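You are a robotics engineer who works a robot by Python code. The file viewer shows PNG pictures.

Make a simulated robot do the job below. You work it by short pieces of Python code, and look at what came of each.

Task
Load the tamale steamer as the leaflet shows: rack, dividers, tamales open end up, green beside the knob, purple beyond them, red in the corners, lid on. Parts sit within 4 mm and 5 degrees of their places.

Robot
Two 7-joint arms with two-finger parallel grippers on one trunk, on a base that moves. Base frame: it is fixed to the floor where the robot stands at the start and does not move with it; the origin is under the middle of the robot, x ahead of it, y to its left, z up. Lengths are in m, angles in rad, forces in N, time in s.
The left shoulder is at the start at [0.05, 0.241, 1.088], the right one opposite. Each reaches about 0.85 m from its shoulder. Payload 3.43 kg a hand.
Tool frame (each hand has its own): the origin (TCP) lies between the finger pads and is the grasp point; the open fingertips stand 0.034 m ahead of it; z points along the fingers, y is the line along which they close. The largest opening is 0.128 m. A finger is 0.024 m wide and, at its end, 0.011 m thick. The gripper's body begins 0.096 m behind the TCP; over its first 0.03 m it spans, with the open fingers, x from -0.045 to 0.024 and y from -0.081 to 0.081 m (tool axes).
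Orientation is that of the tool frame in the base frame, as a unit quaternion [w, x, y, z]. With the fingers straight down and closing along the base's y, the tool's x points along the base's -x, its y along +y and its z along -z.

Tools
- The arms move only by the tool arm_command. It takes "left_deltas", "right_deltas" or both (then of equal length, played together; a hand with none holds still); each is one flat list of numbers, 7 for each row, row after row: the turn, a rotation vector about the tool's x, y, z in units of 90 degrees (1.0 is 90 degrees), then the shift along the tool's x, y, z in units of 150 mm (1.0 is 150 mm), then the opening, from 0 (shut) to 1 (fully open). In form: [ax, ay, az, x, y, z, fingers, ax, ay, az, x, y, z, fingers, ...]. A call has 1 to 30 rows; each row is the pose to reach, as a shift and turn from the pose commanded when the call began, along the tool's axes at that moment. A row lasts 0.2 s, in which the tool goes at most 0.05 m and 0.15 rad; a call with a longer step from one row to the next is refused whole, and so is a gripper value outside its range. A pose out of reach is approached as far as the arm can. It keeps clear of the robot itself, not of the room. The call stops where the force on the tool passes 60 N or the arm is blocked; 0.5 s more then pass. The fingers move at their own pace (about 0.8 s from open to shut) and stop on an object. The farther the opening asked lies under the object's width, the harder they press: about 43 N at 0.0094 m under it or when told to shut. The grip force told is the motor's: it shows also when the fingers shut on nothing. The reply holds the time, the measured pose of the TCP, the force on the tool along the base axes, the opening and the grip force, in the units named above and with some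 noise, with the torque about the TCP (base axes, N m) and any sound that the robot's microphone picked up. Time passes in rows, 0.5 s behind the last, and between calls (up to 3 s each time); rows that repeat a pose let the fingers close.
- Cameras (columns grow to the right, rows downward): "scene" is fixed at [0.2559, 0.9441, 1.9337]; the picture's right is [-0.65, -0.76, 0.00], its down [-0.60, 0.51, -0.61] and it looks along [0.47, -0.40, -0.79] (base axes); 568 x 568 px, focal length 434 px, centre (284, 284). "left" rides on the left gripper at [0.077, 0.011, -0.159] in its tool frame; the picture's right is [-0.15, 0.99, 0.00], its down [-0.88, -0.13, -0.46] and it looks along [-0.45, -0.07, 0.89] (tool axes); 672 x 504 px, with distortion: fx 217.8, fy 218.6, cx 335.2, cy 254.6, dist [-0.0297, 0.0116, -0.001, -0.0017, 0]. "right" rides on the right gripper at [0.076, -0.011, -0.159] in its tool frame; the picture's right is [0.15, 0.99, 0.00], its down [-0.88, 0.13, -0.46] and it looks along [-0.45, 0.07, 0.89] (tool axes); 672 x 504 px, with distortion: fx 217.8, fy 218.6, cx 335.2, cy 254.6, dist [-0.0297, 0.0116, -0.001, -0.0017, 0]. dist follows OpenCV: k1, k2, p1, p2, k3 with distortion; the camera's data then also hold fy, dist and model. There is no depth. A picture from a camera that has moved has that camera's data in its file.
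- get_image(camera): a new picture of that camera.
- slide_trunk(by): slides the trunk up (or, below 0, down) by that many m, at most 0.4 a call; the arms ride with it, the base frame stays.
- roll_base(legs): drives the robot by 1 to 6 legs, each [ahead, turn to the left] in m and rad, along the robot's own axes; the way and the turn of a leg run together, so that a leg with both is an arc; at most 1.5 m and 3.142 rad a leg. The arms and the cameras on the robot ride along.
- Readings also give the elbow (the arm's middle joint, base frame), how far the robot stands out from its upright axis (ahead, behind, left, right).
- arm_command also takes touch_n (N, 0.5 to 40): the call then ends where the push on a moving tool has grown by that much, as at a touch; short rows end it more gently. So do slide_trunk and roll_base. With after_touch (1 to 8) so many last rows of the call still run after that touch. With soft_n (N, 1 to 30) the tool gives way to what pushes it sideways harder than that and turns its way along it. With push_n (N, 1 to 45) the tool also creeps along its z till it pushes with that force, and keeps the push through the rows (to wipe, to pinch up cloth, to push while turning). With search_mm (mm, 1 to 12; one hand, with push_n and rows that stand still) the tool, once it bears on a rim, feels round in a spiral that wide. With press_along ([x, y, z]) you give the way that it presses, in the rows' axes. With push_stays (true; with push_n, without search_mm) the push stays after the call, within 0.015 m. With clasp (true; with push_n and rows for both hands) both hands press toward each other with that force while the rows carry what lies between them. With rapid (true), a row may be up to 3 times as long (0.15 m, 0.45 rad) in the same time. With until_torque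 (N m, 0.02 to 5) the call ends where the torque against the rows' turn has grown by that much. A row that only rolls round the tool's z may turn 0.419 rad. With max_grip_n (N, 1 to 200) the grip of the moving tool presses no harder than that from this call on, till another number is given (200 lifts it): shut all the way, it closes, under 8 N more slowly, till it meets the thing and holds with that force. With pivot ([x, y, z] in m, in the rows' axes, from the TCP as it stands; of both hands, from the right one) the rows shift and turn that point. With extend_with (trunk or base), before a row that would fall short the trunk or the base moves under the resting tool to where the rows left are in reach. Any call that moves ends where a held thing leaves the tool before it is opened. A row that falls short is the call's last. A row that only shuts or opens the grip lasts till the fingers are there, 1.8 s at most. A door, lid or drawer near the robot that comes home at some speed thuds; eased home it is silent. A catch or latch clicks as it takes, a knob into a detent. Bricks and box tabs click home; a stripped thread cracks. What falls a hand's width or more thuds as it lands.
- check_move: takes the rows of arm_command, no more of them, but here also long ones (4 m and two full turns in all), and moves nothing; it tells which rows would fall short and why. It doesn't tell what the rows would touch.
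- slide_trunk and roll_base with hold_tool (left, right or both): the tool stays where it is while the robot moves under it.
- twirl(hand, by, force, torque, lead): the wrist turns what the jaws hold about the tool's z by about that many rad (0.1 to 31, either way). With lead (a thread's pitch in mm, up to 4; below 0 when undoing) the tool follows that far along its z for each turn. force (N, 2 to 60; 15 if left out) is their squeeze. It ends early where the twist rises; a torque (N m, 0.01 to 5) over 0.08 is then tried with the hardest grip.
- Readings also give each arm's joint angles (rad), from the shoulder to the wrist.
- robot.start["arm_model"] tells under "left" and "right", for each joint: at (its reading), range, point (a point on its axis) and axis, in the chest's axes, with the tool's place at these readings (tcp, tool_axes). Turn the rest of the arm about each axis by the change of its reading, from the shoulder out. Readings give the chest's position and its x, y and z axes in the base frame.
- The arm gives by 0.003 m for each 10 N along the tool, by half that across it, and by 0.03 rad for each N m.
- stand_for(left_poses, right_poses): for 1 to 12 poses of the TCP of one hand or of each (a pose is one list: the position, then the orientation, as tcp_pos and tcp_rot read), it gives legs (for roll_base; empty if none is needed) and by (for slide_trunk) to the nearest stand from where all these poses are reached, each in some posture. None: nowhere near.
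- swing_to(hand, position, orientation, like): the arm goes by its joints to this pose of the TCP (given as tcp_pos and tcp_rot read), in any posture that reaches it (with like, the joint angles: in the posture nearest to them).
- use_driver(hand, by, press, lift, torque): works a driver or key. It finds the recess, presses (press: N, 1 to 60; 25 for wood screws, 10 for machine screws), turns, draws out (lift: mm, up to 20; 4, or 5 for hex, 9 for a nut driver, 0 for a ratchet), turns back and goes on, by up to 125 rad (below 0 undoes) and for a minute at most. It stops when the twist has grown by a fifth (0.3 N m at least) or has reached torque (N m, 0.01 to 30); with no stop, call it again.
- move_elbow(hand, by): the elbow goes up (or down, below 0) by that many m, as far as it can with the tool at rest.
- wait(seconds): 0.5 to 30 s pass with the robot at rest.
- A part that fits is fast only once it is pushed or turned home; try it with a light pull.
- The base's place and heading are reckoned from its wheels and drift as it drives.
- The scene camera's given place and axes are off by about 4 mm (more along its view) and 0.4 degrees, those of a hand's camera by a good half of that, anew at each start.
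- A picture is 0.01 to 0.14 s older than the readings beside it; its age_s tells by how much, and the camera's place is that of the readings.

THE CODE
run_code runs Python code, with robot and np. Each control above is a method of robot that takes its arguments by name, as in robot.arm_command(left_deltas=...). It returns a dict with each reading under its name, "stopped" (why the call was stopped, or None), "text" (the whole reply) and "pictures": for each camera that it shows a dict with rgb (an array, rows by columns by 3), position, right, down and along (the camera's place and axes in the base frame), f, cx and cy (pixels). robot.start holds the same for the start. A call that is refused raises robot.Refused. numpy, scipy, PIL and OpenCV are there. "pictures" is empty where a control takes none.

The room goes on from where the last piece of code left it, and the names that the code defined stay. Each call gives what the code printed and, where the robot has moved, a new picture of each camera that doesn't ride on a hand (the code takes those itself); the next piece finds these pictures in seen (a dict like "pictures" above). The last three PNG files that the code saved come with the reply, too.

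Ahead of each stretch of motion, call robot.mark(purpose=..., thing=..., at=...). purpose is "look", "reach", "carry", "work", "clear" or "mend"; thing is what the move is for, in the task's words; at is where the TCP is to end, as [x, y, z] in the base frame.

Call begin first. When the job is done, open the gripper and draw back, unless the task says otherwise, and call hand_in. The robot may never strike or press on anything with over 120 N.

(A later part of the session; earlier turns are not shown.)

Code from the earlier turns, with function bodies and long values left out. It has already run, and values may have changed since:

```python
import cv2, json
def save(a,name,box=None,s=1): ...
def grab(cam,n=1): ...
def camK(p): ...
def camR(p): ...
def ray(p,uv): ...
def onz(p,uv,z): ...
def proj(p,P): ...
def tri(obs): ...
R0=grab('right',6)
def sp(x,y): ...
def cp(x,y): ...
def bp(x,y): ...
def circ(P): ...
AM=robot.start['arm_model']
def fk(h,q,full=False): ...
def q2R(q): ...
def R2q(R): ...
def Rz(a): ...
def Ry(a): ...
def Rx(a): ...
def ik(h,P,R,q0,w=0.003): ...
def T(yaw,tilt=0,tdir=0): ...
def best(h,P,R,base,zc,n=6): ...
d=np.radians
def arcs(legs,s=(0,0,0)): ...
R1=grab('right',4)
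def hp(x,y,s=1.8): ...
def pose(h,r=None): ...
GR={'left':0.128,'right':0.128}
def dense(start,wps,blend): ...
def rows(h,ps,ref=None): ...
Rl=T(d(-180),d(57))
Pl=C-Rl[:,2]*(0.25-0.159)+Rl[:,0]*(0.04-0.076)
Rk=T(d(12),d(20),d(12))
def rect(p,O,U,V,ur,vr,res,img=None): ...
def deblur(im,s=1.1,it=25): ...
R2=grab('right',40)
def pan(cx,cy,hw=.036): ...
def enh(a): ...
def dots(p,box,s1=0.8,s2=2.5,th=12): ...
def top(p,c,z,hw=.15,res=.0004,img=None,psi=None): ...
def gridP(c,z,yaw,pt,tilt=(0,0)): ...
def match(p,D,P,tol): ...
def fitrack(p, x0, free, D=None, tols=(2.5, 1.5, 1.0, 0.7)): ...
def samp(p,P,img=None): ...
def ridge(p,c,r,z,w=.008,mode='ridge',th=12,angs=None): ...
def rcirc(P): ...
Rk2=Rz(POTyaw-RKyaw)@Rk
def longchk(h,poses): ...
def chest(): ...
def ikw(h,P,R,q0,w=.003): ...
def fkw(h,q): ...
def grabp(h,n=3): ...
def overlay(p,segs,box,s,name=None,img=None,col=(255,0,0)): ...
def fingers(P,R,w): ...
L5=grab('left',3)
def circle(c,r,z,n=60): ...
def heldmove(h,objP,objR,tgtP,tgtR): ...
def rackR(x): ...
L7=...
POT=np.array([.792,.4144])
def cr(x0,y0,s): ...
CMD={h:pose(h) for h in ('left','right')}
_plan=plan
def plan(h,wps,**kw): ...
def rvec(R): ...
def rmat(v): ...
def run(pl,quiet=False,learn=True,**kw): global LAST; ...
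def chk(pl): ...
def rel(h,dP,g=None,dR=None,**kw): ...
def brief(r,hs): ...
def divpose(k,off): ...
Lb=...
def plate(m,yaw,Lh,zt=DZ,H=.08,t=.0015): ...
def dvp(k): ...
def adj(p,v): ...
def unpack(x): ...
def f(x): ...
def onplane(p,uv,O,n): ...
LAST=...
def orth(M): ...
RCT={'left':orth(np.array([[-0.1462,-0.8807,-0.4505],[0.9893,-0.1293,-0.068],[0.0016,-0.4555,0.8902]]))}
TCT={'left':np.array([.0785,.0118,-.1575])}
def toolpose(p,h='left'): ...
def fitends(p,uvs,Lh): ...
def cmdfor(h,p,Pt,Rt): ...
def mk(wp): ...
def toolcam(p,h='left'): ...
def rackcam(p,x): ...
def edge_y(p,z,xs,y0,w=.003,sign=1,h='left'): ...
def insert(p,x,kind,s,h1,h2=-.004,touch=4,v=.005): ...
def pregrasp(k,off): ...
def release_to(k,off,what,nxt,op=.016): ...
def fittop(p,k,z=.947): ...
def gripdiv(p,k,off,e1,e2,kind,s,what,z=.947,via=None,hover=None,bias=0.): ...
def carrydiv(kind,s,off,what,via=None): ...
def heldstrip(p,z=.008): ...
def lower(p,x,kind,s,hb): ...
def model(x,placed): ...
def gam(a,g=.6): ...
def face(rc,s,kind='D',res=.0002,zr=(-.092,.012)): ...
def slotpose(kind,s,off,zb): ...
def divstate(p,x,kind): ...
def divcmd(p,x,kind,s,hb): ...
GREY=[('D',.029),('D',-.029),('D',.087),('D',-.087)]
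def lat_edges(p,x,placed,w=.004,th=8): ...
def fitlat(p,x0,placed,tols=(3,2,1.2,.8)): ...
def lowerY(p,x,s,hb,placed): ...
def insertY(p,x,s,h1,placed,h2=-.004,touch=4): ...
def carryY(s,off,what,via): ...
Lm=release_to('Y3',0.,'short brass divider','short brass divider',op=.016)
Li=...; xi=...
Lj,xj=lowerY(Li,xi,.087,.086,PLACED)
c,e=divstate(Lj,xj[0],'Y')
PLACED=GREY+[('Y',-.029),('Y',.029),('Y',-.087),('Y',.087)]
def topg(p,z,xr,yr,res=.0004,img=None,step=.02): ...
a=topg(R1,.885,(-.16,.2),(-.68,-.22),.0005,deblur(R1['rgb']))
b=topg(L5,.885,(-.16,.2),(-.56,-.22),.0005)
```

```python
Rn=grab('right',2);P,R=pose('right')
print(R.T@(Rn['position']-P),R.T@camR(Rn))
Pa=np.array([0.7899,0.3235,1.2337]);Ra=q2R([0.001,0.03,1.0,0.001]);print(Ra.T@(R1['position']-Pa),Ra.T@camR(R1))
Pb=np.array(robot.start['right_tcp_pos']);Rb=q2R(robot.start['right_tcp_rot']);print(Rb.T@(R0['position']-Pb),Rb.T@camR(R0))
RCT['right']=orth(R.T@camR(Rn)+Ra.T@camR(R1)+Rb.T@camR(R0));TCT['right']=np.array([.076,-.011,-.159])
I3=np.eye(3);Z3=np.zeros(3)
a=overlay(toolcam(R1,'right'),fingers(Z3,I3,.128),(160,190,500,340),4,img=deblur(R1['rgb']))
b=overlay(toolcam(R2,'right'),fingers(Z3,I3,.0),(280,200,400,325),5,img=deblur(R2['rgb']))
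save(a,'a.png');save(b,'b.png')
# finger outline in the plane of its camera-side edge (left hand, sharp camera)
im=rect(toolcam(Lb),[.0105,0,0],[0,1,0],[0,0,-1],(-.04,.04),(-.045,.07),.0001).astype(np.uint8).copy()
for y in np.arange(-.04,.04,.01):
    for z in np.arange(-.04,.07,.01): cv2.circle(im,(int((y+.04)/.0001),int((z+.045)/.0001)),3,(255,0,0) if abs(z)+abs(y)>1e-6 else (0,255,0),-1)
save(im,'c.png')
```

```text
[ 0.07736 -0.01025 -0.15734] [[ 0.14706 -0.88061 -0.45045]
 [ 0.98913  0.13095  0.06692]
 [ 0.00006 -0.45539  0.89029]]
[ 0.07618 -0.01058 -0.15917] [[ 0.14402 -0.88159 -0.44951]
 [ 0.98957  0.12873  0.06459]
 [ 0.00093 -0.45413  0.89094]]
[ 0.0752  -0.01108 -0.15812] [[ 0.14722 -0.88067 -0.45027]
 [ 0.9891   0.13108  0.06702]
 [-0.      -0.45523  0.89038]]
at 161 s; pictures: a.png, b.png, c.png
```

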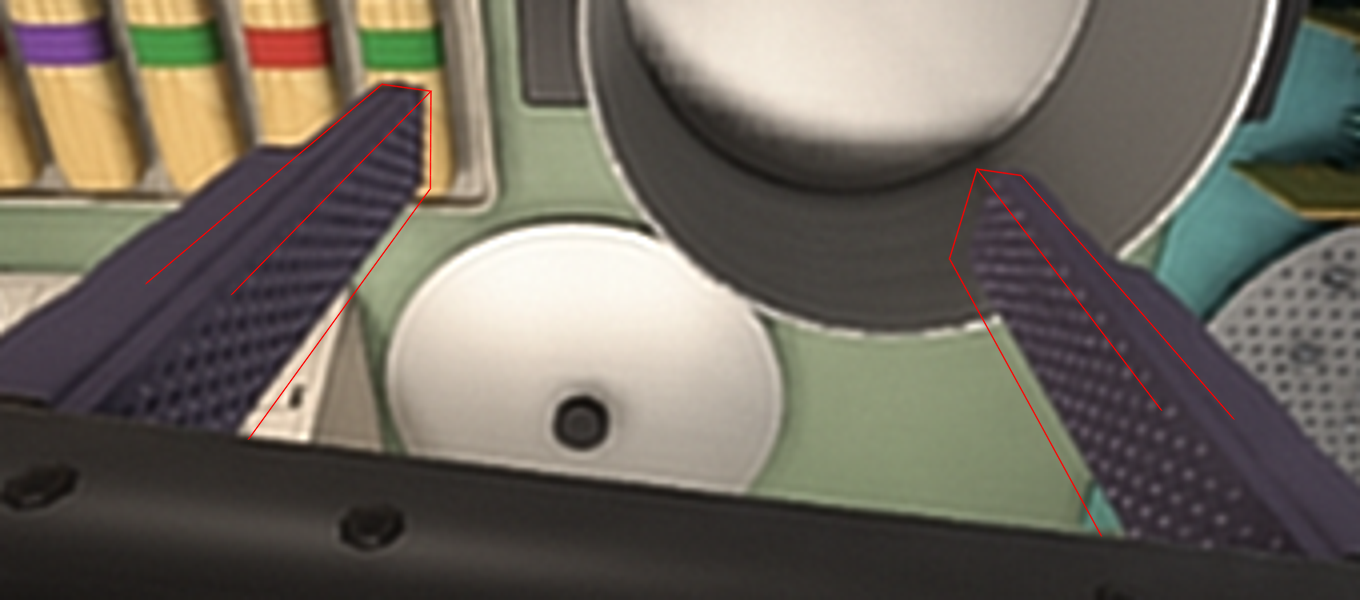

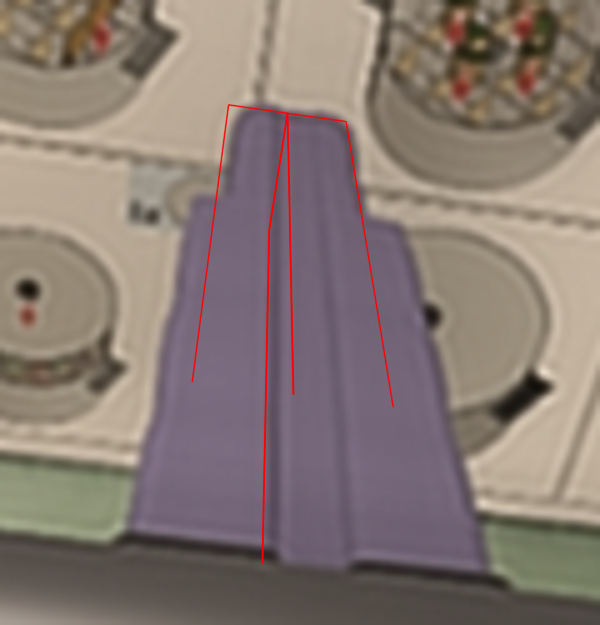

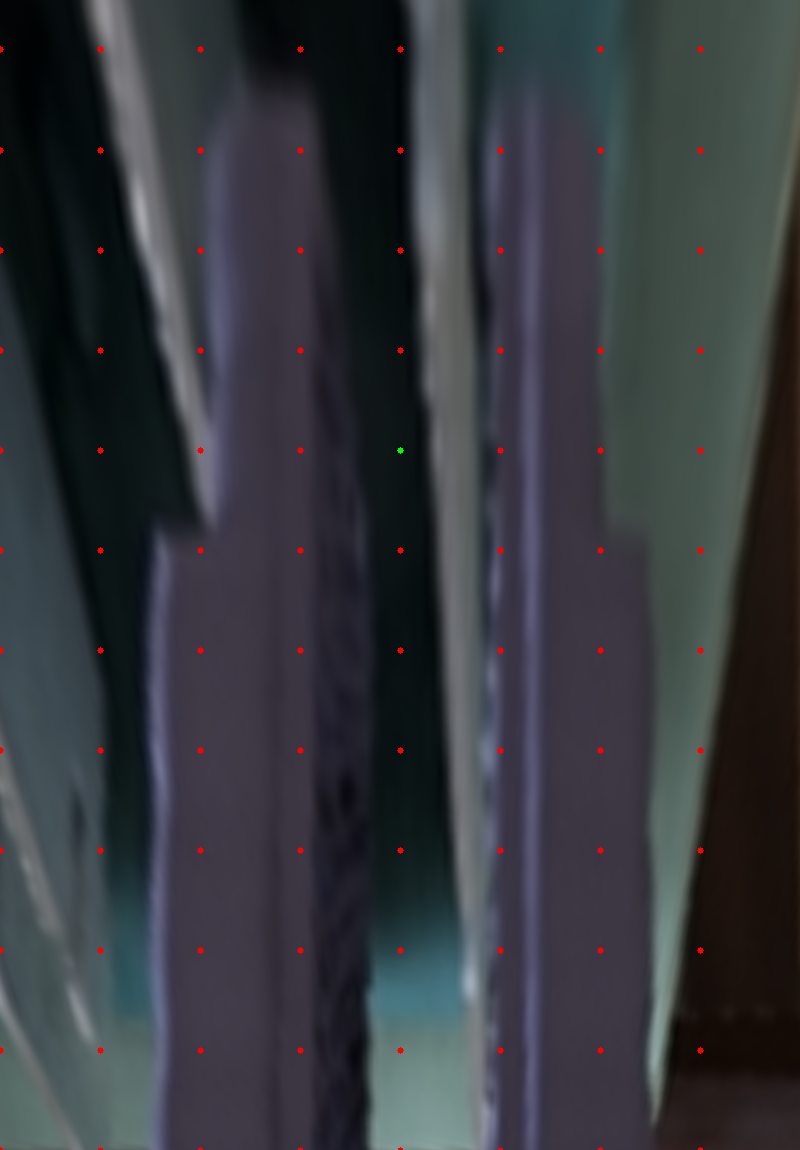

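```python
TCT['right']=np.array([.075,-.0122,-.157])
CY=.07;RC=Rz(CY)
def W(x,y,z): return np.array([*POT,0])+RC@[x,y,z]
def Cf(P): return (np.array(P)-[*POT,0])@RC
TL_,TW,TT=.122,.044,.033;TZ=.885
TAM={(r,c):dict(p=W((-.138,.009)[r],-.2648-.0656*c,TZ),yaw=CY) for r in (0,1) for c in range(6)}
COL={(0,0):'red',(0,1):'purple',(0,2):'green',(0,3):'red',(0,4):'purple',(0,5):'green',(1,0):'green',(1,1):'red',(1,2):'green',(1,3):'purple',(1,4):'red',(1,5):'purple'}
def gripT(th,a,b):
    R=np.array([[np.sin(th),0,np.cos(th)],[0,-1,0],[np.cos(th),0,-np.sin(th)]]).T
    return np.array([a,0,b])-.034*R[:,2],R
HEAD=dict(F=0,L=np.pi/2,B=np.pi,R=-np.pi/2)
def standR(hd,yaw=CY):
    ps=HEAD[hd]+yaw;x=np.array([0,0,-1.]);z=-np.array([np.cos(ps),np.sin(ps),0]);return np.c_[x,np.cross(z,x),z]
def tool_of(Pt,Rt,g): return Pt+Rt@g[0],Rt@g[1]
RZ=.8955
JOBS=[((0,5),(0,.058),'L',35),((0,2),(0,-.058),'L',35),((1,2),(.058,0),'F',35),((1,0),(-.058,0),'F',35),
      ((1,1),(.058,.058),'F',35),((1,4),(-.058,.058),'L',35),((0,3),(.058,-.058),'L',20),((0,0),(-.058,-.058),'B',25),
      ((0,1),(.111,0),'F',30),((0,4),(0,.111),'L',25),((1,3),(0,-.111),'R',22),((1,5),(-.111,0),'B',22)]
qn=np.array(LAST['right_joint angles'])
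for k,cell,hd,th in JOBS:
    g=gripT(d(th),.026,-.001);Pp,Rp=tool_of(TAM[k]['p'],RC,g);Pq,Rq=tool_of(W(*cell,RZ+TL_),standR(hd),g)
    Rm=rmat(.5*rvec(Rq@Rp.T))@Rp if hd!='F' else rmat(np.array([.707,0,-.707])@RC.T*np.pi/2)@Rp
    seq=[(CMD['right'][0]+[-.1,0,.02],CMD['right'][1]),(Pp+[0,0,.05],Rp),(Pp,Rp),(Pp+[0,0,.08],Rp),(np.array([*(Pp[:2]*.5+Pq[:2]*.5),1.15]),Rm),(Pq+[0,0,.15],Rq),(Pq,Rq)]
    r=robot.check_move(right_deltas=rows('right',[(a,b,.05) for a,b in seq],CMD['right']))
    print(k,cell,hd,th,r['text'][:260])
```

```text
(0, 5) (0, 0.058) L 35 right hand would fall short: row 6 (row 6: the arm would meet the other arm; short by 0.005 m and 0.017 rad; another posture of the arm reaches the last pose; with extend_with the robot looks for a place from which the rows are in reach)
(0, 2) (0, -0.058) L 35 right hand would fall short: row 2, 3, 4, 5, 6, 7 (row 2: joint 4 at its end (1 is at the shoulder); short by 0.042 m and 0.0 rad; another posture of the arm reaches the last pose; with extend_with the robot looks for a place from which the rows are in reach)
(1, 2) (0.058, 0) F 35 right hand would fall short: row 6, 7 (row 6: joint 6, 7 at its end (1 is at the shoulder); short by 0.18 m and 1.414 rad; another posture of the arm reaches the last pose; with extend_with the robot looks for a place from which the rows are in reach)
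(1, 0) (-0.058, 0) F 35 right hand would fall short: row 2, 3, 4, 5, 6, 7 (row 2: joint 5 at its end (1 is at the shoulder); short by 0.044 m and 0.0 rad; another posture of the arm reaches the last pose; with extend_with the robot looks for a place from which the rows are in reach)
(1, 1) (0.058, 0.058) F 35 right hand would fall short: row 6, 7 (row 6: joint 6, 7 at its end (1 is at the shoulder); short by 0.191 m and 1.536 rad; the last pose is in reach with the trunk moved by -0.25 m; with extend_with the robot looks for a place from which the rows are in reach
(1, 4) (-0.058, 0.058) L 35 every row is in reach
(0, 3) (0.058, -0.058) L 20 right hand would fall short: row 5, 6, 7 (row 5: joint 4 at its end (1 is at the shoulder); short by 0.257 m and 0.96 rad; another posture of the arm reaches the last pose; with extend_with the robot looks for a place from which the rows are in reach)
(0, 0) (-0.058, -0.058) B 25 right hand would fall short: row 2, 3, 4, 5, 6, 7 (row 2: joint 4 at its end (1 is at the shoulder); short by 0.145 m and 0.052 rad; another posture of the arm reaches the last pose; with extend_with the robot looks for a place from which the rows are in reach
(0, 1) (0.111, 0) F 30 right hand would fall short: row 2, 3, 4, 5, 6, 7 (row 2: joint 3, 4, 5 at its end (1 is at the shoulder); short by 0.097 m and 0.017 rad; another posture of the arm reaches the last pose; with extend_with the robot looks for a place from which the rows are in
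(0, 4) (0, 0.111) L 25 right hand would fall short: row 5, 6, 7 (row 5: joint 4 at its end (1 is at the shoulder); short by 0.291 m and 0.838 rad; no clear posture reaches the last pose from here; it does with the base 0.1 m ahead and 0.0 to the left; it does with the tool turned by
(1, 3) (0, -0.111) R 22 right hand would fall short: row 7 (row 7: the arm would meet the other arm; short by 0.096 m and 0.0 rad; another posture of the arm reaches the last pose; with extend_with the robot looks for a place from which the rows are in reach)
(1, 5) (-0.111, 0) B 22 right hand would fall short: row 7 (row 7: the arm would meet the other arm; short by 0.093 m and 0.0 rad; another posture of the arm reaches the last pose; with extend_with the robot looks for a place from which the rows are in reach)
at 161 s; pictures: scene
```

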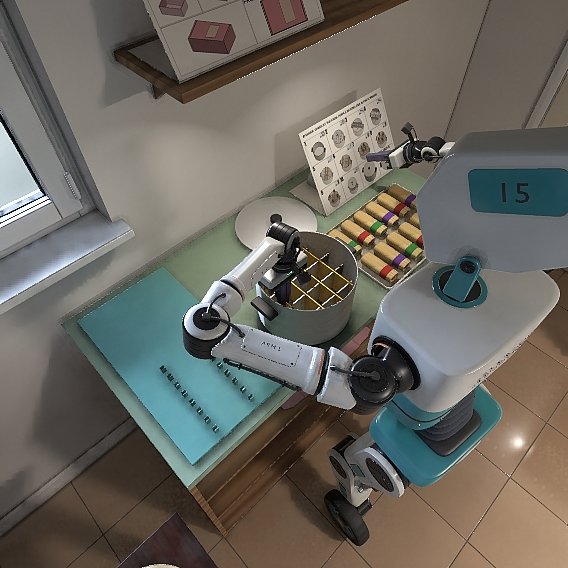

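```python
import time
def skew(a): return np.array([[0,-a[2],a[1]],[a[2],0,-a[0]],[-a[1],a[0],0]])
KIN={}
for h in AM:
    P0_,R0_,pts,ax=fk(h,np.zeros(7),True);KIN[h]=(P0_,R0_,pts,ax,[skew(a) for a in ax],[skew(a)@skew(a) for a in ax],np.array(AM[h]['range']))
def fkf(h,q):
    P0_,R0_,pts,ax,K,K2,_=KIN[h];R=np.eye(3);t=np.zeros(3);pp=np.zeros((7,3));aa=np.zeros((7,3))
    for i in range(7):
        pp[i]=R@pts[i]+t;aa[i]=R@ax[i]
        Ri=np.eye(3)+np.sin(q[i])*K[i]+(1-np.cos(q[i]))*K2[i];R=R@Ri;t=pp[i]-R@pts[i]
    return R@P0_+t,R@R0_,pp,aa
def lg(R):
    v=np.array([R[2,1]-R[1,2],R[0,2]-R[2,0],R[1,0]-R[0,1]])/2;s=np.linalg.norm(v);c=(np.trace(R)-1)/2
    return v if s<1e-9 else v/s*np.arctan2(s,c)
def track(h,q,ps,c,B,gain=.02,pw=3,it=3):
    rg=KIN[h][6];mid=rg.mean(1);hs=(rg[:,1]-rg[:,0])/2;q=np.array(q,float);Q=[];E=[];EL=[]
    for p in ps:
        Pt=B.T@(p[0]-c);Rt=B.T@p[1]
        for k in range(it):
            P,R,pp,aa=fkf(h,q);J=np.r_[np.cross(aa,P-pp).T,.3*aa.T];e=np.r_[Pt-P,.3*lg(Rt@R.T)]
            u=(q-mid)/hs;z=-gain*np.sign(u)*abs(u)**pw/it
            free=np.ones(7)
            for _ in range(3):
                Jf=J*free;Ji=Jf.T@np.linalg.inv(Jf@Jf.T+1e-5*np.eye(6));dq=Ji@(e-Jf@z)+z*free
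                bad=((q+dq<rg[:,0])|(q+dq>rg[:,1]))&(free>0)
                if not bad.any(): break
                free[bad]=0
            dq*=min(1,.35/max(abs(dq).max(),1e-9));q=np.clip(q+dq,rg[:,0],rg[:,1])
        P,R,pp,aa=fkf(h,q);Q.append(q.copy());E.append(np.linalg.norm(np.r_[Pt-P,.3*lg(Rt@R.T)]));EL.append(pp[[3,5]])
    return np.array(Q),np.array(E),np.array(EL)
c,B=chest()
def mkpath(h,q,wps,n):
    P,R,_=fkw(h,q);g=GR[h];return _plan(h,[(np.array(w[0],float),w[1],g)+tuple(w[2:]) for w in wps],n=n,start=(P,R),blend=.2)
cases=[('right',[2.45,0.108,-2.012,1.218,-0.661,1.649,-2.199],[((.87,.06,1.17),T(d(-95),d(25))),(Pl,Rl)],26,[1.84,1.06,-2.18,1.31,-1.49,0.26,0.17]),
('left',[0.005,2.288,0.562,1.88,-0.703,1.759,-2.531],[((.988,.788,1.0935),Rk)],18,[-0.82,2.4,0.57,1.18,-1.08,1.12,-2.65]),
('left',[1.68,0.84,-1.68,0.97,-1.66,1.28,-2.66],[((1.022,.801,1.085),Rk,.03),((.95,.75,1.205),Rk,.08),((.792,.419,1.2),Rk2,.03),((.792,.419,1.183),Rk2)],19,[2.16,0.36,-1.57,1.75,-1.34,1.74,-1.42]),
('left',[2.09,0.38,-1.64,1.85,-1.42,1.64,-1.35],[((.789,.414,1.0124),Rk2)],8,[1.91,0.36,-1.8,1.97,-1.65,1.48,-1.2]),
('left',[1.77,0.51,-1.77,1.71,-1.41,1.44,-0.27],[((.816,.454,1.1),T(d(90)),.035),((.79,.66,1.1),T(d(90)),.08),((.744,.8235,1.03),T(d(90)),.025),((.744,.8235,.994),T(d(90)))],15,[1.82,1.56,-1.72,1.89,-1.54,1.66,-1.11])]
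for gain,pw in [(0,3),(.03,1),(.03,3),(.1,3),(.3,3),(.3,7),(1,7)]:
    o=[]
    for h,q,wps,n,qe in cases:
        Q,E,_=track(h,q,mkpath(h,q,wps,n),c,B,gain,pw);o.append(np.abs(Q[-1]-qe).max())
    print(gain,pw,np.round(o,2))
```

```text
0 3 [0.44 0.05 0.05 0.01 0.08]
0.03 1 [0.24 0.09 0.1  0.01 0.07]
0.03 3 [0.3  0.02 0.04 0.01 0.04]
0.1 3 [0.3  0.03 0.01 0.01 0.03]
0.3 3 [0.79 0.07 0.04 0.02 0.18]
0.3 7 [0.34 0.13 0.14 0.04 0.13]
1 7 [0.63 0.16 0.2  0.06 0.06]
at 161 s; pictures: none, as the robot has not moved
```

```python
def relrot(Ra,Rb,dirn):
    v=rvec(Rb@Ra.T);a=np.linalg.norm(v)
    if dirn and v[2]*dirn<0: v=v/a*(a-2*np.pi)
    return v
def carry_wps(Pp,Rp,Pq,Rq,dirn,g=0.):
    """from the grasp to the hover over the cell"""
    v=relrot(Rp,Rq,dirn);Rf=lambda f:rmat(v*f)@Rp
    a=Cf(Pp);b=Cf(Pq);zh=Pq[2]+.15
    m=np.array([.6*a[0]+.4*b[0]+.01,min(a[1]+.03,-.25),max(zh-.04,1.12)])
    m2=np.array([.2*a[0]+.8*b[0],max(-.17,b[1]-.12) if b[1]>-.05 else -.19,zh+.012])
    return [(Pp+[0,0,.055],Rp,g,.03),(W(*m),Rf(.45),g,.06),(W(*m2),Rf(.85),g,.05),(np.array([*Pq[:2],zh]),Rq,g)]
def back_wps(Pq,Rq,Pn,Rn,dirn,g=.052):
    v=relrot(Rq,Rn,-dirn);Rf=lambda f:rmat(v*f)@Rq
    a=Cf(Pn);b=Cf(Pq)
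    m2=np.array([.3*a[0]+.7*b[0]+.02,-.17,1.11]);m=np.array([.8*a[0]+.2*b[0]+.02,min(a[1]+.02,-.27),1.05])
    return [(Pq+[0,0,.07],Rq,g,.03),(W(*m2),Rf(.35),g,.05),(W(*m),Rf(.75),g,.06),(Pn,Rn,g)]
PRE=np.array([-.008,0,.042])
def jobposes(k,cell,hd,th,a=.026,b=-.001):
    g=gripT(d(th),a,b);Pp,Rp=tool_of(TAM[k]['p'],Rz(TAM[k]['yaw']),g);Pq,Rq=tool_of(W(*cell,RZ+TL_),standR(hd),g);return Pp,Rp,Pq,Rq
def simjob(q,prev,job,c,B):
    k,cell,hd,th,dirn=job;Pp,Rp,Pq,Rq=jobposes(k,cell,hd,th)
    if prev is None:
        P,R,_,_=fkf('right',q);P=B@P+c;R=B@R;w=[(Pp+PRE,Rp,0)]
    else: P,R=prev[:2];w=back_wps(P,R,Pp+PRE,Rp,prev[2],0)
    ps=_plan('right',w,start=(P,R))+_plan('right',[(Pp,Rp,0)],start=(Pp+PRE,Rp),n=2);i0=len(ps)
    ps+=_plan('right',carry_wps(Pp,Rp,Pq,Rq,dirn),start=(Pp,Rp));i1=len(ps);ps+=_plan('right',[(Pq,Rq,0)],start=ps[-1][:2],n=4)
    Q,E,EL=track('right',q,ps,c,B,.08,3,it=2);rg=KIN['right'][6]
    m=np.minimum(Q-rg[:,0],rg[:,1]-Q);dq=np.abs(np.diff(Q,axis=0)).max()
    return Q,E.max(),m.min(),int(m.min(0).argmin())+1,dq,(Pq,Rq,dirn),i0,i1,EL
GR['right']=0.
def simall(base,zc,jobs,verbose=False):
    c=np.array([base[0],base[1],zc]);B=Rz(base[2]);q=np.array(LAST['right_joint angles']);prev=None;sc=[]
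    for job in jobs:
        best_=None
        for dirn in ((1,-1) if job[2]=='F' else (0,)):
            r=simjob(q,prev,job+(dirn,),c,B);s=r[2]-50*max(r[1]-.002,0)-max(r[4]-.35,0)
            if best_ is None or s>best_[0]: best_=(s,r,dirn)
        s,r,dirn=best_;q=r[0][-1];prev=r[5];sc.append(s)
        if verbose: print(job,dirn,'err %.3f margin %.2f j%d dq %.2f'%r[1:5],'pick',np.round(r[0][r[6]-1],1),'hover',np.round(r[0][r[7]-1],1))
    return np.array(sc)
t0=time.time()
print(simall((.30,.48,0),1.197,JOBS,True),time.time()-t0)
```

```text
((0, 5), (0, 0.058), 'L', 35) 0 err 0.000 margin 0.08 j6 dq 0.33 pick [ 1.9  1.9 -2.3  1.4 -0.7  0.5 -1.2] hover [ 1.6  0.5 -1.1  1.4 -1.2  1.5  2.6]
((0, 2), (0, -0.058), 'L', 35) 0 err 0.000 margin 0.11 j6 dq 0.29 pick [ 1.7  2.1 -2.2  2.2 -2.5  0.2  0.6] hover [ 1.6  0.7 -1.1  1.4 -1.1  1.7  2.4]
((1, 2), (0.058, 0), 'F', 35) 1 err 0.000 margin 0.10 j5 dq 0.36 pick [ 1.1  1.5 -1.6  1.8 -2.8  0.3  1.2] hover [ 1.9  0.4 -1.4  1.8 -1.8  1.6 -1.9]
((1, 0), (-0.058, 0), 'F', 35) 1 err 0.013 margin 0.03 j5 dq 0.68 pick [ 0.1  1.1 -0.4  2.1 -2.8  0.8  0.9] hover [ 1.8  0.5 -1.2  2.1 -1.8  1.9 -1.6]
((1, 1), (0.058, 0.058), 'F', 35) 1 err 0.009 margin 0.04 j5 dq 0.70 pick [ 0.3  1.4 -0.7  2.  -2.8  0.5  1.2] hover [ 1.8  0.2 -1.3  1.7 -1.9  1.7 -1.9]
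((1, 4), (-0.058, 0.058), 'L', 35) 0 err 0.003 margin 0.17 j6 dq 0.46 pick [ 1.   1.5 -1.5  1.4 -0.6  0.2 -1. ] hover [ 1.7  0.6 -1.2  1.7 -1.1  1.4  2.7]
((0, 3), (0.058, -0.058), 'L', 20) 0 err 0.019 margin 0.16 j6 dq 0.49 pick [ 1.3  1.9 -2.2  1.9 -1.8 -0.5  0. ] hover [ 1.8  0.4 -1.4  1.  -1.2  1.8  2.2]
((0, 0), (-0.058, -0.058), 'B', 25) 0 err 0.104 margin 0.00 j6 dq 0.50 pick [ 1.5  2.1 -2.   2.4 -2.6  0.3  0.8] hover [ 2.1  0.3 -1.9  1.  -0.7  2.   0.7]
((0, 1), (0.111, 0), 'F', 30) 1 err 0.013 margin 0.02 j4 dq 0.28 pick [ 2.   2.3 -2.5  2.3 -2.6  0.4  0.4] hover [ 1.9  0.3 -1.4  1.4 -1.8  1.6 -2.1]
((0, 4), (0, 0.111), 'L', 25) 0 err 0.139 margin 0.00 j2 dq 0.41 pick [ 1.9  2.1 -2.4  1.7 -0.2  0.3 -1.8] hover [-0.9  2.6  1.4  1.5 -0.7  1.3  2.4]
((1, 3), (0, -0.111), 'R', 22) 0 err 0.135 margin 0.00 j2 dq 0.39 pick [-0.4  1.3 -0.   1.6 -2.3 -0.   0.4] hover [-0.9  2.6  1.2  1.7 -1.2  1.7 -0.7]
((1, 5), (-0.111, 0), 'B', 22) 0 err 0.119 margin 0.00 j2 dq 0.58 pick [-1.1  1.9  0.1  1.1  1.3  0.7 -2.5] hover [-1.   2.5  1.5  1.6 -0.7  1.9  1.1]
[ 0.08373  0.1099   0.08569 -0.86856 -0.68289  0.01451 -0.81055 -5.23988 -0.54524 -6.91019 -6.66777 -6.08321] 3.804786443710327
at 161 s; pictures: none, as the robot has not moved
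```

```python
def simind(base,zc,jobs,verbose=False):
    c=np.array([base[0],base[1],zc]);B=Rz(base[2]);_,_,Pq,Rq=jobposes((0,5),(0,0),'L',35)
    q0,e,m=ik('right',B.T@(Pq-c),B.T@Rq,np.array([1.5,.3,-1.5,1.5,-1.3,1.1,2.4]));sc=[]
    for job in jobs:
        r=simjob(q0,(Pq,Rq,0),job+(1 if job[2]=='F' else 0,),c,B);s=r[2]-50*max(r[1]-.002,0)-max(r[4]-.35,0);sc.append(max(s,-1))
        if verbose: print(job,'err %.3f margin %.2f j%d dq %.2f'%r[1:5],'pick',np.round(r[0][r[6]-1],1),'hover',np.round(r[0][r[7]-1],1))
    return np.array(sc)
t0=time.time()
for x in (.16,.22,.28):
  for y in (.38,.46,.54):
    for hd_ in (-.2,.1):
      for zc in (1.12,1.21):
        s=simind((x,y,hd_),zc,JOBS);print(x,y,hd_,zc,'%.2f'%s.mean(),np.round(s,1))
print(time.time()-t0)
```

```text
0.16 0.38 -0.2 1.12 -1.00 [-1 -1 -1 -1 -1 -1 -1 -1 -1 -1 -1 -1]
0.16 0.38 -0.2 1.21 -1.00 [-1 -1 -1 -1 -1 -1 -1 -1 -1 -1 -1 -1]
0.16 0.38 0.1 1.12 -0.59 [-1.  -0.9  0.4  0.2  0.1  0.2 -1.  -1.  -1.  -1.  -1.  -1. ]
0.16 0.38 0.1 1.21 -0.63 [-0.  -1.   0.1 -1.   0.   0.3 -1.  -1.  -1.  -1.  -1.  -1. ]
0.16 0.46 -0.2 1.12 -1.00 [-1 -1 -1 -1 -1 -1 -1 -1 -1 -1 -1 -1]
0.16 0.46 -0.2 1.21 -1.00 [-1 -1 -1 -1 -1 -1 -1 -1 -1 -1 -1 -1]
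0.16 0.46 0.1 1.12 -0.53 [-1.  -0.4  0.3  0.3  0.3 -0.1 -1.  -1.  -0.8 -1.  -1.  -1. ]
0.16 0.46 0.1 1.21 -0.39 [-0.  -0.4  0.5  0.   0.1  0.3 -1.  -1.  -1.  -1.  -1.  -0.3]
0.16 0.54 -0.2 1.12 -1.00 [-1 -1 -1 -1 -1 -1 -1 -1 -1 -1 -1 -1]
0.16 0.54 -0.2 1.21 -1.00 [-1 -1 -1 -1 -1 -1 -1 -1 -1 -1 -1 -1]
0.16 0.54 0.1 1.12 -0.56 [-1.  -0.7  0.2  0.2  0.2 -1.  -1.  -1.   0.2 -0.9 -1.  -1. ]
0.16 0.54 0.1 1.21 -0.44 [-1.   0.1  0.4  0.2  0.4 -1.  -1.  -1.  -0.7 -0.4 -0.3 -1. ]
0.22 0.38 -0.2 1.12 -0.96 [-1.  -1.  -1.  -1.  -1.  -0.5 -1.  -1.  -1.  -1.  -1.  -1. ]
0.22 0.38 -0.2 1.21 -0.63 [-1.   0.   0.1  0.  -1.   0.3 -1.  -1.  -1.  -1.  -1.  -1. ]
0.22 0.38 0.1 1.12 -0.40 [ 0.1  0.1  0.3  0.2  0.2  0.2 -1.  -1.  -1.  -0.7 -1.  -1. ]
0.22 0.38 0.1 1.21 -0.60 [ 0.2 -1.  -0.1 -1.  -0.6  0.4 -1.  -1.  -1.   0.  -1.  -1. ]
0.22 0.46 -0.2 1.12 -0.63 [-1.  -1.   0.3  0.3  0.1 -0.3 -1.  -1.  -1.  -1.  -1.  -1. ]
0.22 0.46 -0.2 1.21 -0.39 [ 0.2  0.   0.4  0.1  0.2  0.4 -1.  -1.  -1.  -1.  -1.  -1. ]
0.22 0.46 0.1 1.12 -0.22 [ 0.   0.   0.4  0.2  0.4  0.1 -1.  -1.   0.1  0.  -1.  -0.8]
0.22 0.46 0.1 1.21 -0.45 [ 0.1  0.1  0.1 -0.6 -0.   0.  -1.  -1.  -1.  -0.2 -1.  -1. ]
0.22 0.54 -0.2 1.12 -0.68 [-1.  -1.   0.2  0.2  0.2 -1.  -1.  -1.  -0.8 -1.  -1.  -1. ]
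0.22 0.54 -0.2 1.21 -0.40 [-1.  -0.2  0.4  0.3  0.4 -1.  -1.  -1.  -0.4 -0.3  0.  -1. ]
0.22 0.54 0.1 1.12 -0.32 [-1.   0.   0.3  0.2  0.3 -0.2 -1.  -1.   0.3  0.  -1.  -0.8]
0.22 0.54 0.1 1.21 -0.34 [-0.   0.   0.5  0.   0.1  0.2 -1.  -1.  -1.  -0.  -1.  -0.9]
0.28 0.38 -0.2 1.12 -0.43 [ 0.2  0.1  0.2  0.2  0.   0.3 -1.  -1.  -1.  -1.  -1.  -1. ]
0.28 0.38 -0.2 1.21 -0.55 [ 0.2 -1.   0.  -0.5  0.   0.4 -1.  -1.  -1.  -1.  -0.9 -0.8]
0.28 0.38 0.1 1.12 -0.26 [ 0.  -1.   0.3  0.1  0.1  0.1  0.  -1.  -1.   0.  -0.6 -0.2]
0.28 0.38 0.1 1.21 -0.69 [ 0.2 -0.5 -1.  -1.  -1.   0.  -1.  -1.  -1.   0.1 -1.  -1. ]
0.28 0.46 -0.2 1.12 -0.18 [ 0.2  0.2  0.4  0.2  0.3  0.2 -1.  -1.  -0.4 -0.2 -0.1 -1. ]
0.28 0.46 -0.2 1.21 -0.43 [ 0.2 -1.   0.3  0.   0.1  0.4 -1.  -1.  -1.  -1.  -1.  -0.1]
0.28 0.46 0.1 1.12 -0.15 [ 0.   0.   0.3  0.1  0.3  0.  -0.2 -1.  -1.   0.  -0.3 -0.1]
0.28 0.46 0.1 1.21 -0.67 [ 0.1  0.2 -0.4 -1.  -1.  -0.4 -0.9 -1.  -0.7 -1.  -1.  -1. ]
0.28 0.54 -0.2 1.12 -0.17 [-0.5  0.   0.4  0.4  0.4 -0.1 -1.  -1.   0.3 -0.  -0.  -0.8]
0.28 0.54 -0.2 1.21 -0.24 [ 0.3  0.2  0.5  0.1  0.4  0.3 -1.  -1.  -1.  -0.5 -0.2 -1. ]
0.28 0.54 0.1 1.12 -0.06 [ 0.   0.   0.3  0.1  0.3  0.   0.  -1.   0.1  0.  -0.  -0.5]
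0.28 0.54 0.1 1.21 -0.36 [ 0.1  0.   0.2 -0.8 -0.4 -0.2 -0.1 -0.6 -1.   0.  -1.  -0.7]
157.7340886592865
at 161 s; pictures: none, as the robot has not moved
```

```python
def carry_wps(Pp,Rp,Pq,Rq,dirn,g=0.,hv=.132):
    v=relrot(Rp,Rq,dirn);Rf=lambda f:rmat(v*f)@Rp
    a=Cf(Pp);b=Cf(Pq);zh=Pq[2]+hv
    m=np.array([max(.6*a[0]+.4*b[0]+.02,-.06),min(a[1]+.02,-.26),1.07])
    m2=np.array([.2*a[0]+.8*b[0]+.01,-.17,Pq[2]+.145])
    return [(Pp+[.01,0,.055],Rp,g,.03),(W(*m),Rf(.45),g,.06),(W(*m2),Rf(.85),g,.05),(np.array([*Pq[:2],zh]),Rq,g)]
for base,zc in [((.30,.54,.0),1.15),((.34,.56,.0),1.15),((.33,.54,.15),1.13)]:
    print(base,zc);print(np.round(simind(base,zc,JOBS,True),2))
```

```text
(0.3, 0.54, 0.0) 1.15
((0, 5), (0, 0.058), 'L', 35) err 0.000 margin 0.06 j6 dq 0.27 pick [ 1.9  1.9 -2.2  1.2 -0.6  0.8 -1.3] hover [ 1.8  0.6 -1.3  1.4 -1.   1.5  2.4]
((0, 2), (0, -0.058), 'L', 35) err 0.000 margin 0.09 j6 dq 0.22 pick [ 1.7  2.2 -2.   2.1 -1.5  0.4 -0.3] hover [ 1.8  0.8 -1.2  1.3 -1.   1.7  2.2]
((1, 2), (0.058, 0), 'F', 35) err 0.000 margin 0.38 j6 dq 0.21 pick [ 1.4  1.6 -1.8  1.7 -1.8  0.3  0.2] hover [ 1.9  0.6 -1.4  1.8 -1.7  1.6 -2. ]
((1, 0), (-0.058, 0), 'F', 35) err 0.000 margin 0.12 j4 dq 0.26 pick [ 1.4  1.5 -1.8  2.1 -2.7  0.6  1.2] hover [ 2.   0.7 -1.3  2.2 -1.6  1.8 -1.8]
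((1, 1), (0.058, 0.058), 'F', 35) err 0.000 margin 0.39 j6 dq 0.27 pick [ 1.4  1.6 -1.8  1.9 -2.4  0.4  0.9] hover [ 2.   0.4 -1.4  1.7 -1.7  1.6 -1.9]
((1, 4), (-0.058, 0.058), 'L', 35) err 0.000 margin 0.12 j6 dq 0.33 pick [ 1.3  1.5 -1.7  1.2 -0.6  0.5 -1.1] hover [ 1.9  0.8 -1.4  1.7 -0.9  1.4  2.5]
((0, 3), (0.058, -0.058), 'L', 20) err 0.001 margin 0.02 j6 dq 0.41 pick [ 2.3  2.4 -2.3  1.7 -1.   0.6 -1.1] hover [ 1.8  0.5 -1.2  1.  -1.3  1.9  2.1]
((0, 0), (-0.058, -0.058), 'B', 25) err 0.014 margin 0.00 j4 dq 0.35 pick [ 2.   2.3 -2.5  2.4 -2.7  0.3  0.6] hover [ 2.3  0.3 -2.3  1.  -0.6  2.   0.5]
((0, 1), (0.111, 0), 'F', 30) err 0.000 margin 0.15 j4 dq 0.23 pick [ 1.8  2.2 -2.2  2.3 -2.2  0.3  0.2] hover [ 1.9  0.5 -1.4  1.5 -1.7  1.6 -2.2]
((0, 4), (0, 0.111), 'L', 25) err 0.000 margin 0.03 j6 dq 0.32 pick [ 2.2  2.2 -2.2  1.5 -0.9  0.7 -1.2] hover [ 1.9  0.4 -1.3  1.3 -1.1  1.6  2.6]
((1, 3), (0, -0.111), 'R', 22) err 0.013 margin 0.01 j6 dq 0.70 pick [ 2.   1.6 -2.5  1.5  0.6  0.2 -2.3] hover [ 2.2  0.4 -1.8  1.3 -1.3  2.  -0.9]
((1, 5), (-0.111, 0), 'B', 22) err 0.003 margin 0.00 j6 dq 0.47 pick [ 1.   1.4 -1.6  0.7  0.2  0.7 -1.8] hover [ 2.2  0.4 -1.8  1.4 -0.7  2.   0.9]
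[ 0.06  0.09  0.38  0.12  0.39  0.12 -0.04 -0.59  0.15  0.03 -0.89 -0.15]
(0.34, 0.56, 0.0) 1.15
((0, 5), (0, 0.058), 'L', 35) err 0.000 margin 0.02 j6 dq 0.26 pick [ 2.   1.9 -2.1  1.1 -0.7  0.9 -1.3] hover [ 1.8  0.8 -1.3  1.6 -1.   1.5  2.5]
((0, 2), (0, -0.058), 'L', 35) err 0.000 margin 0.03 j6 dq 0.26 pick [ 1.9  2.3 -2.   2.  -1.4  0.6 -0.6] hover [ 1.7  0.9 -1.1  1.5 -1.   1.8  2.3]
((1, 2), (0.058, 0), 'F', 35) err 0.000 margin 0.33 j6 dq 0.21 pick [ 1.5  1.7 -1.8  1.8 -1.6  0.2 -0.1] hover [ 1.9  0.7 -1.3  2.  -1.7  1.7 -2. ]
((1, 0), (-0.058, 0), 'F', 35) err 0.017 margin 0.04 j4 dq 0.28 pick [ 1.5  1.7 -1.9  2.2 -2.7  0.5  1.1] hover [ 1.9  0.8 -1.1  2.3 -1.5  1.9 -1.7]
((1, 1), (0.058, 0.058), 'F', 35) err 0.000 margin 0.29 j6 dq 0.25 pick [ 1.5  1.7 -1.9  2.  -2.3  0.3  0.7] hover [ 1.9  0.5 -1.3  1.9 -1.7  1.7 -1.9]
((1, 4), (-0.058, 0.058), 'L', 35) err 0.000 margin 0.06 j6 dq 0.35 pick [ 1.5  1.6 -1.9  1.2 -0.5  0.5 -1.2] hover [ 1.9  0.9 -1.3  1.8 -0.9  1.5  2.6]
((0, 3), (0.058, -0.058), 'L', 20) err 0.000 margin 0.03 j6 dq 0.35 pick [ 2.3  2.5 -2.2  1.7 -1.   0.7 -1.2] hover [ 1.9  0.7 -1.3  1.2 -1.2  1.9  2.2]
((0, 0), (-0.058, -0.058), 'B', 25) err 0.021 margin 0.00 j6 dq 0.35 pick [ 1.9  2.5 -2.3  2.4 -2.1  0.2 -0.1] hover [ 2.3  0.5 -2.1  1.3 -0.7  2.   0.7]
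((0, 1), (0.111, 0), 'F', 30) err 0.000 margin 0.11 j2 dq 0.27 pick [ 1.8  2.4 -2.1  2.2 -1.6  0.3 -0.4] hover [ 1.9  0.6 -1.4  1.7 -1.7  1.6 -2.1]
((0, 4), (0, 0.111), 'L', 25) err 0.000 margin 0.03 j6 dq 0.29 pick [ 2.2  2.3 -2.1  1.4 -0.9  0.8 -1.2] hover [ 1.9  0.5 -1.3  1.5 -1.1  1.6  2.6]
((1, 3), (0, -0.111), 'R', 22) err 0.002 margin 0.02 j6 dq 0.44 pick [ 2.2  1.8 -2.5  1.5 -0.2  0.3 -1.6] hover [ 2.3  0.5 -1.8  1.5 -1.3  2.  -0.8]
((1, 5), (-0.111, 0), 'B', 22) err 0.005 margin 0.01 j6 dq 0.52 pick [ 1.2  1.4 -1.9  0.7  0.5  0.8 -1.9] hover [ 2.3  0.5 -1.9  1.6 -0.6  1.9  1. ]
[ 0.02  0.03  0.33 -0.7   0.29  0.06  0.03 -0.93  0.11  0.03 -0.08 -0.28]
(0.33, 0.54, 0.15) 1.13
((0, 5), (0, 0.058), 'L', 35) err 0.016 margin 0.01 j6 dq 0.70 pick [ 2.2  2.2 -1.8  1.2 -1.2  1.1 -1.1] hover [ 2.2  0.9 -1.7  1.7 -0.8  1.4  2.5]
((0, 2), (0, -0.058), 'L', 35) err 0.033 margin 0.01 j2 dq 0.70 pick [ 1.5  2.5 -1.9  2.1 -1.1  0.4 -0.7] hover [-0.2  2.5  0.1  1.6 -0.   1.4  1.6]
((1, 2), (0.058, 0), 'F', 35) err 0.000 margin 0.18 j6 dq 0.20 pick [ 1.7  2.  -1.9  1.9 -1.7  0.4 -0. ] hover [ 1.9  0.8 -1.2  2.  -1.7  1.8 -1.9]
((1, 0), (-0.058, 0), 'F', 35) err 0.021 margin 0.02 j4 dq 0.24 pick [ 1.6  1.9 -2.   2.3 -2.6  0.6  1. ] hover [ 2.   0.8 -1.1  2.3 -1.4  2.  -1.6]
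((1, 1), (0.058, 0.058), 'F', 35) err 0.000 margin 0.12 j6 dq 0.21 pick [ 1.7  2.  -2.   2.1 -2.2  0.4  0.5] hover [ 1.9  0.6 -1.2  1.9 -1.7  1.9 -1.8]
((1, 4), (-0.058, 0.058), 'L', 35) err 0.001 margin 0.04 j6 dq 0.34 pick [ 1.9  1.9 -2.   1.4 -1.   0.6 -0.9] hover [ 2.2  1.  -1.6  1.9 -0.8  1.4  2.6]
((0, 3), (0.058, -0.058), 'L', 20) err 0.043 margin 0.01 j2 dq 0.59 pick [ 1.9  2.5 -2.   1.8 -0.6  0.6 -1.4] hover [-0.5  2.6  0.5  1.3 -0.4  1.5  1.9]
((0, 0), (-0.058, -0.058), 'B', 25) err 0.161 margin 0.02 j6 dq 0.70 pick [ 2.1  2.3 -1.5  2.5 -1.7  1.2  0.2] hover [ 2.5  0.6 -2.3  1.4 -0.6  2.   0.7]
((0, 1), (0.111, 0), 'F', 30) err 0.102 margin 0.05 j2 dq 0.36 pick [ 1.6  2.5 -1.6  2.4 -1.6  0.8  0. ] hover [ 1.9  0.7 -1.2  1.7 -1.7  1.8 -2.1]
((0, 4), (0, 0.111), 'L', 25) err 0.040 margin 0.01 j2 dq 0.70 pick [ 2.3  2.5 -1.9  1.5 -1.2  1.  -1.1] hover [-0.6  2.6  1.   1.6 -0.6  1.3  2.4]
((1, 3), (0, -0.111), 'R', 22) err 0.001 margin 0.00 j6 dq 0.35 pick [ 2.2  2.2 -2.2  1.7 -1.1  0.4 -0.9] hover [ 2.4  0.6 -2.   1.6 -1.2  2.  -0.7]
((1, 5), (-0.111, 0), 'B', 22) err 0.109 margin 0.01 j6 dq 0.64 pick [ 2.4  1.9 -2.4  1.  -0.5  0.7 -1.5] hover [ 2.4  0.6 -1.9  1.6 -0.6  1.9  1.1]
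[-1.   -1.    0.18 -0.93  0.12  0.04 -1.   -1.   -1.   -1.    0.   -1.  ]
at 161 s; pictures: none, as the robot has not moved
```

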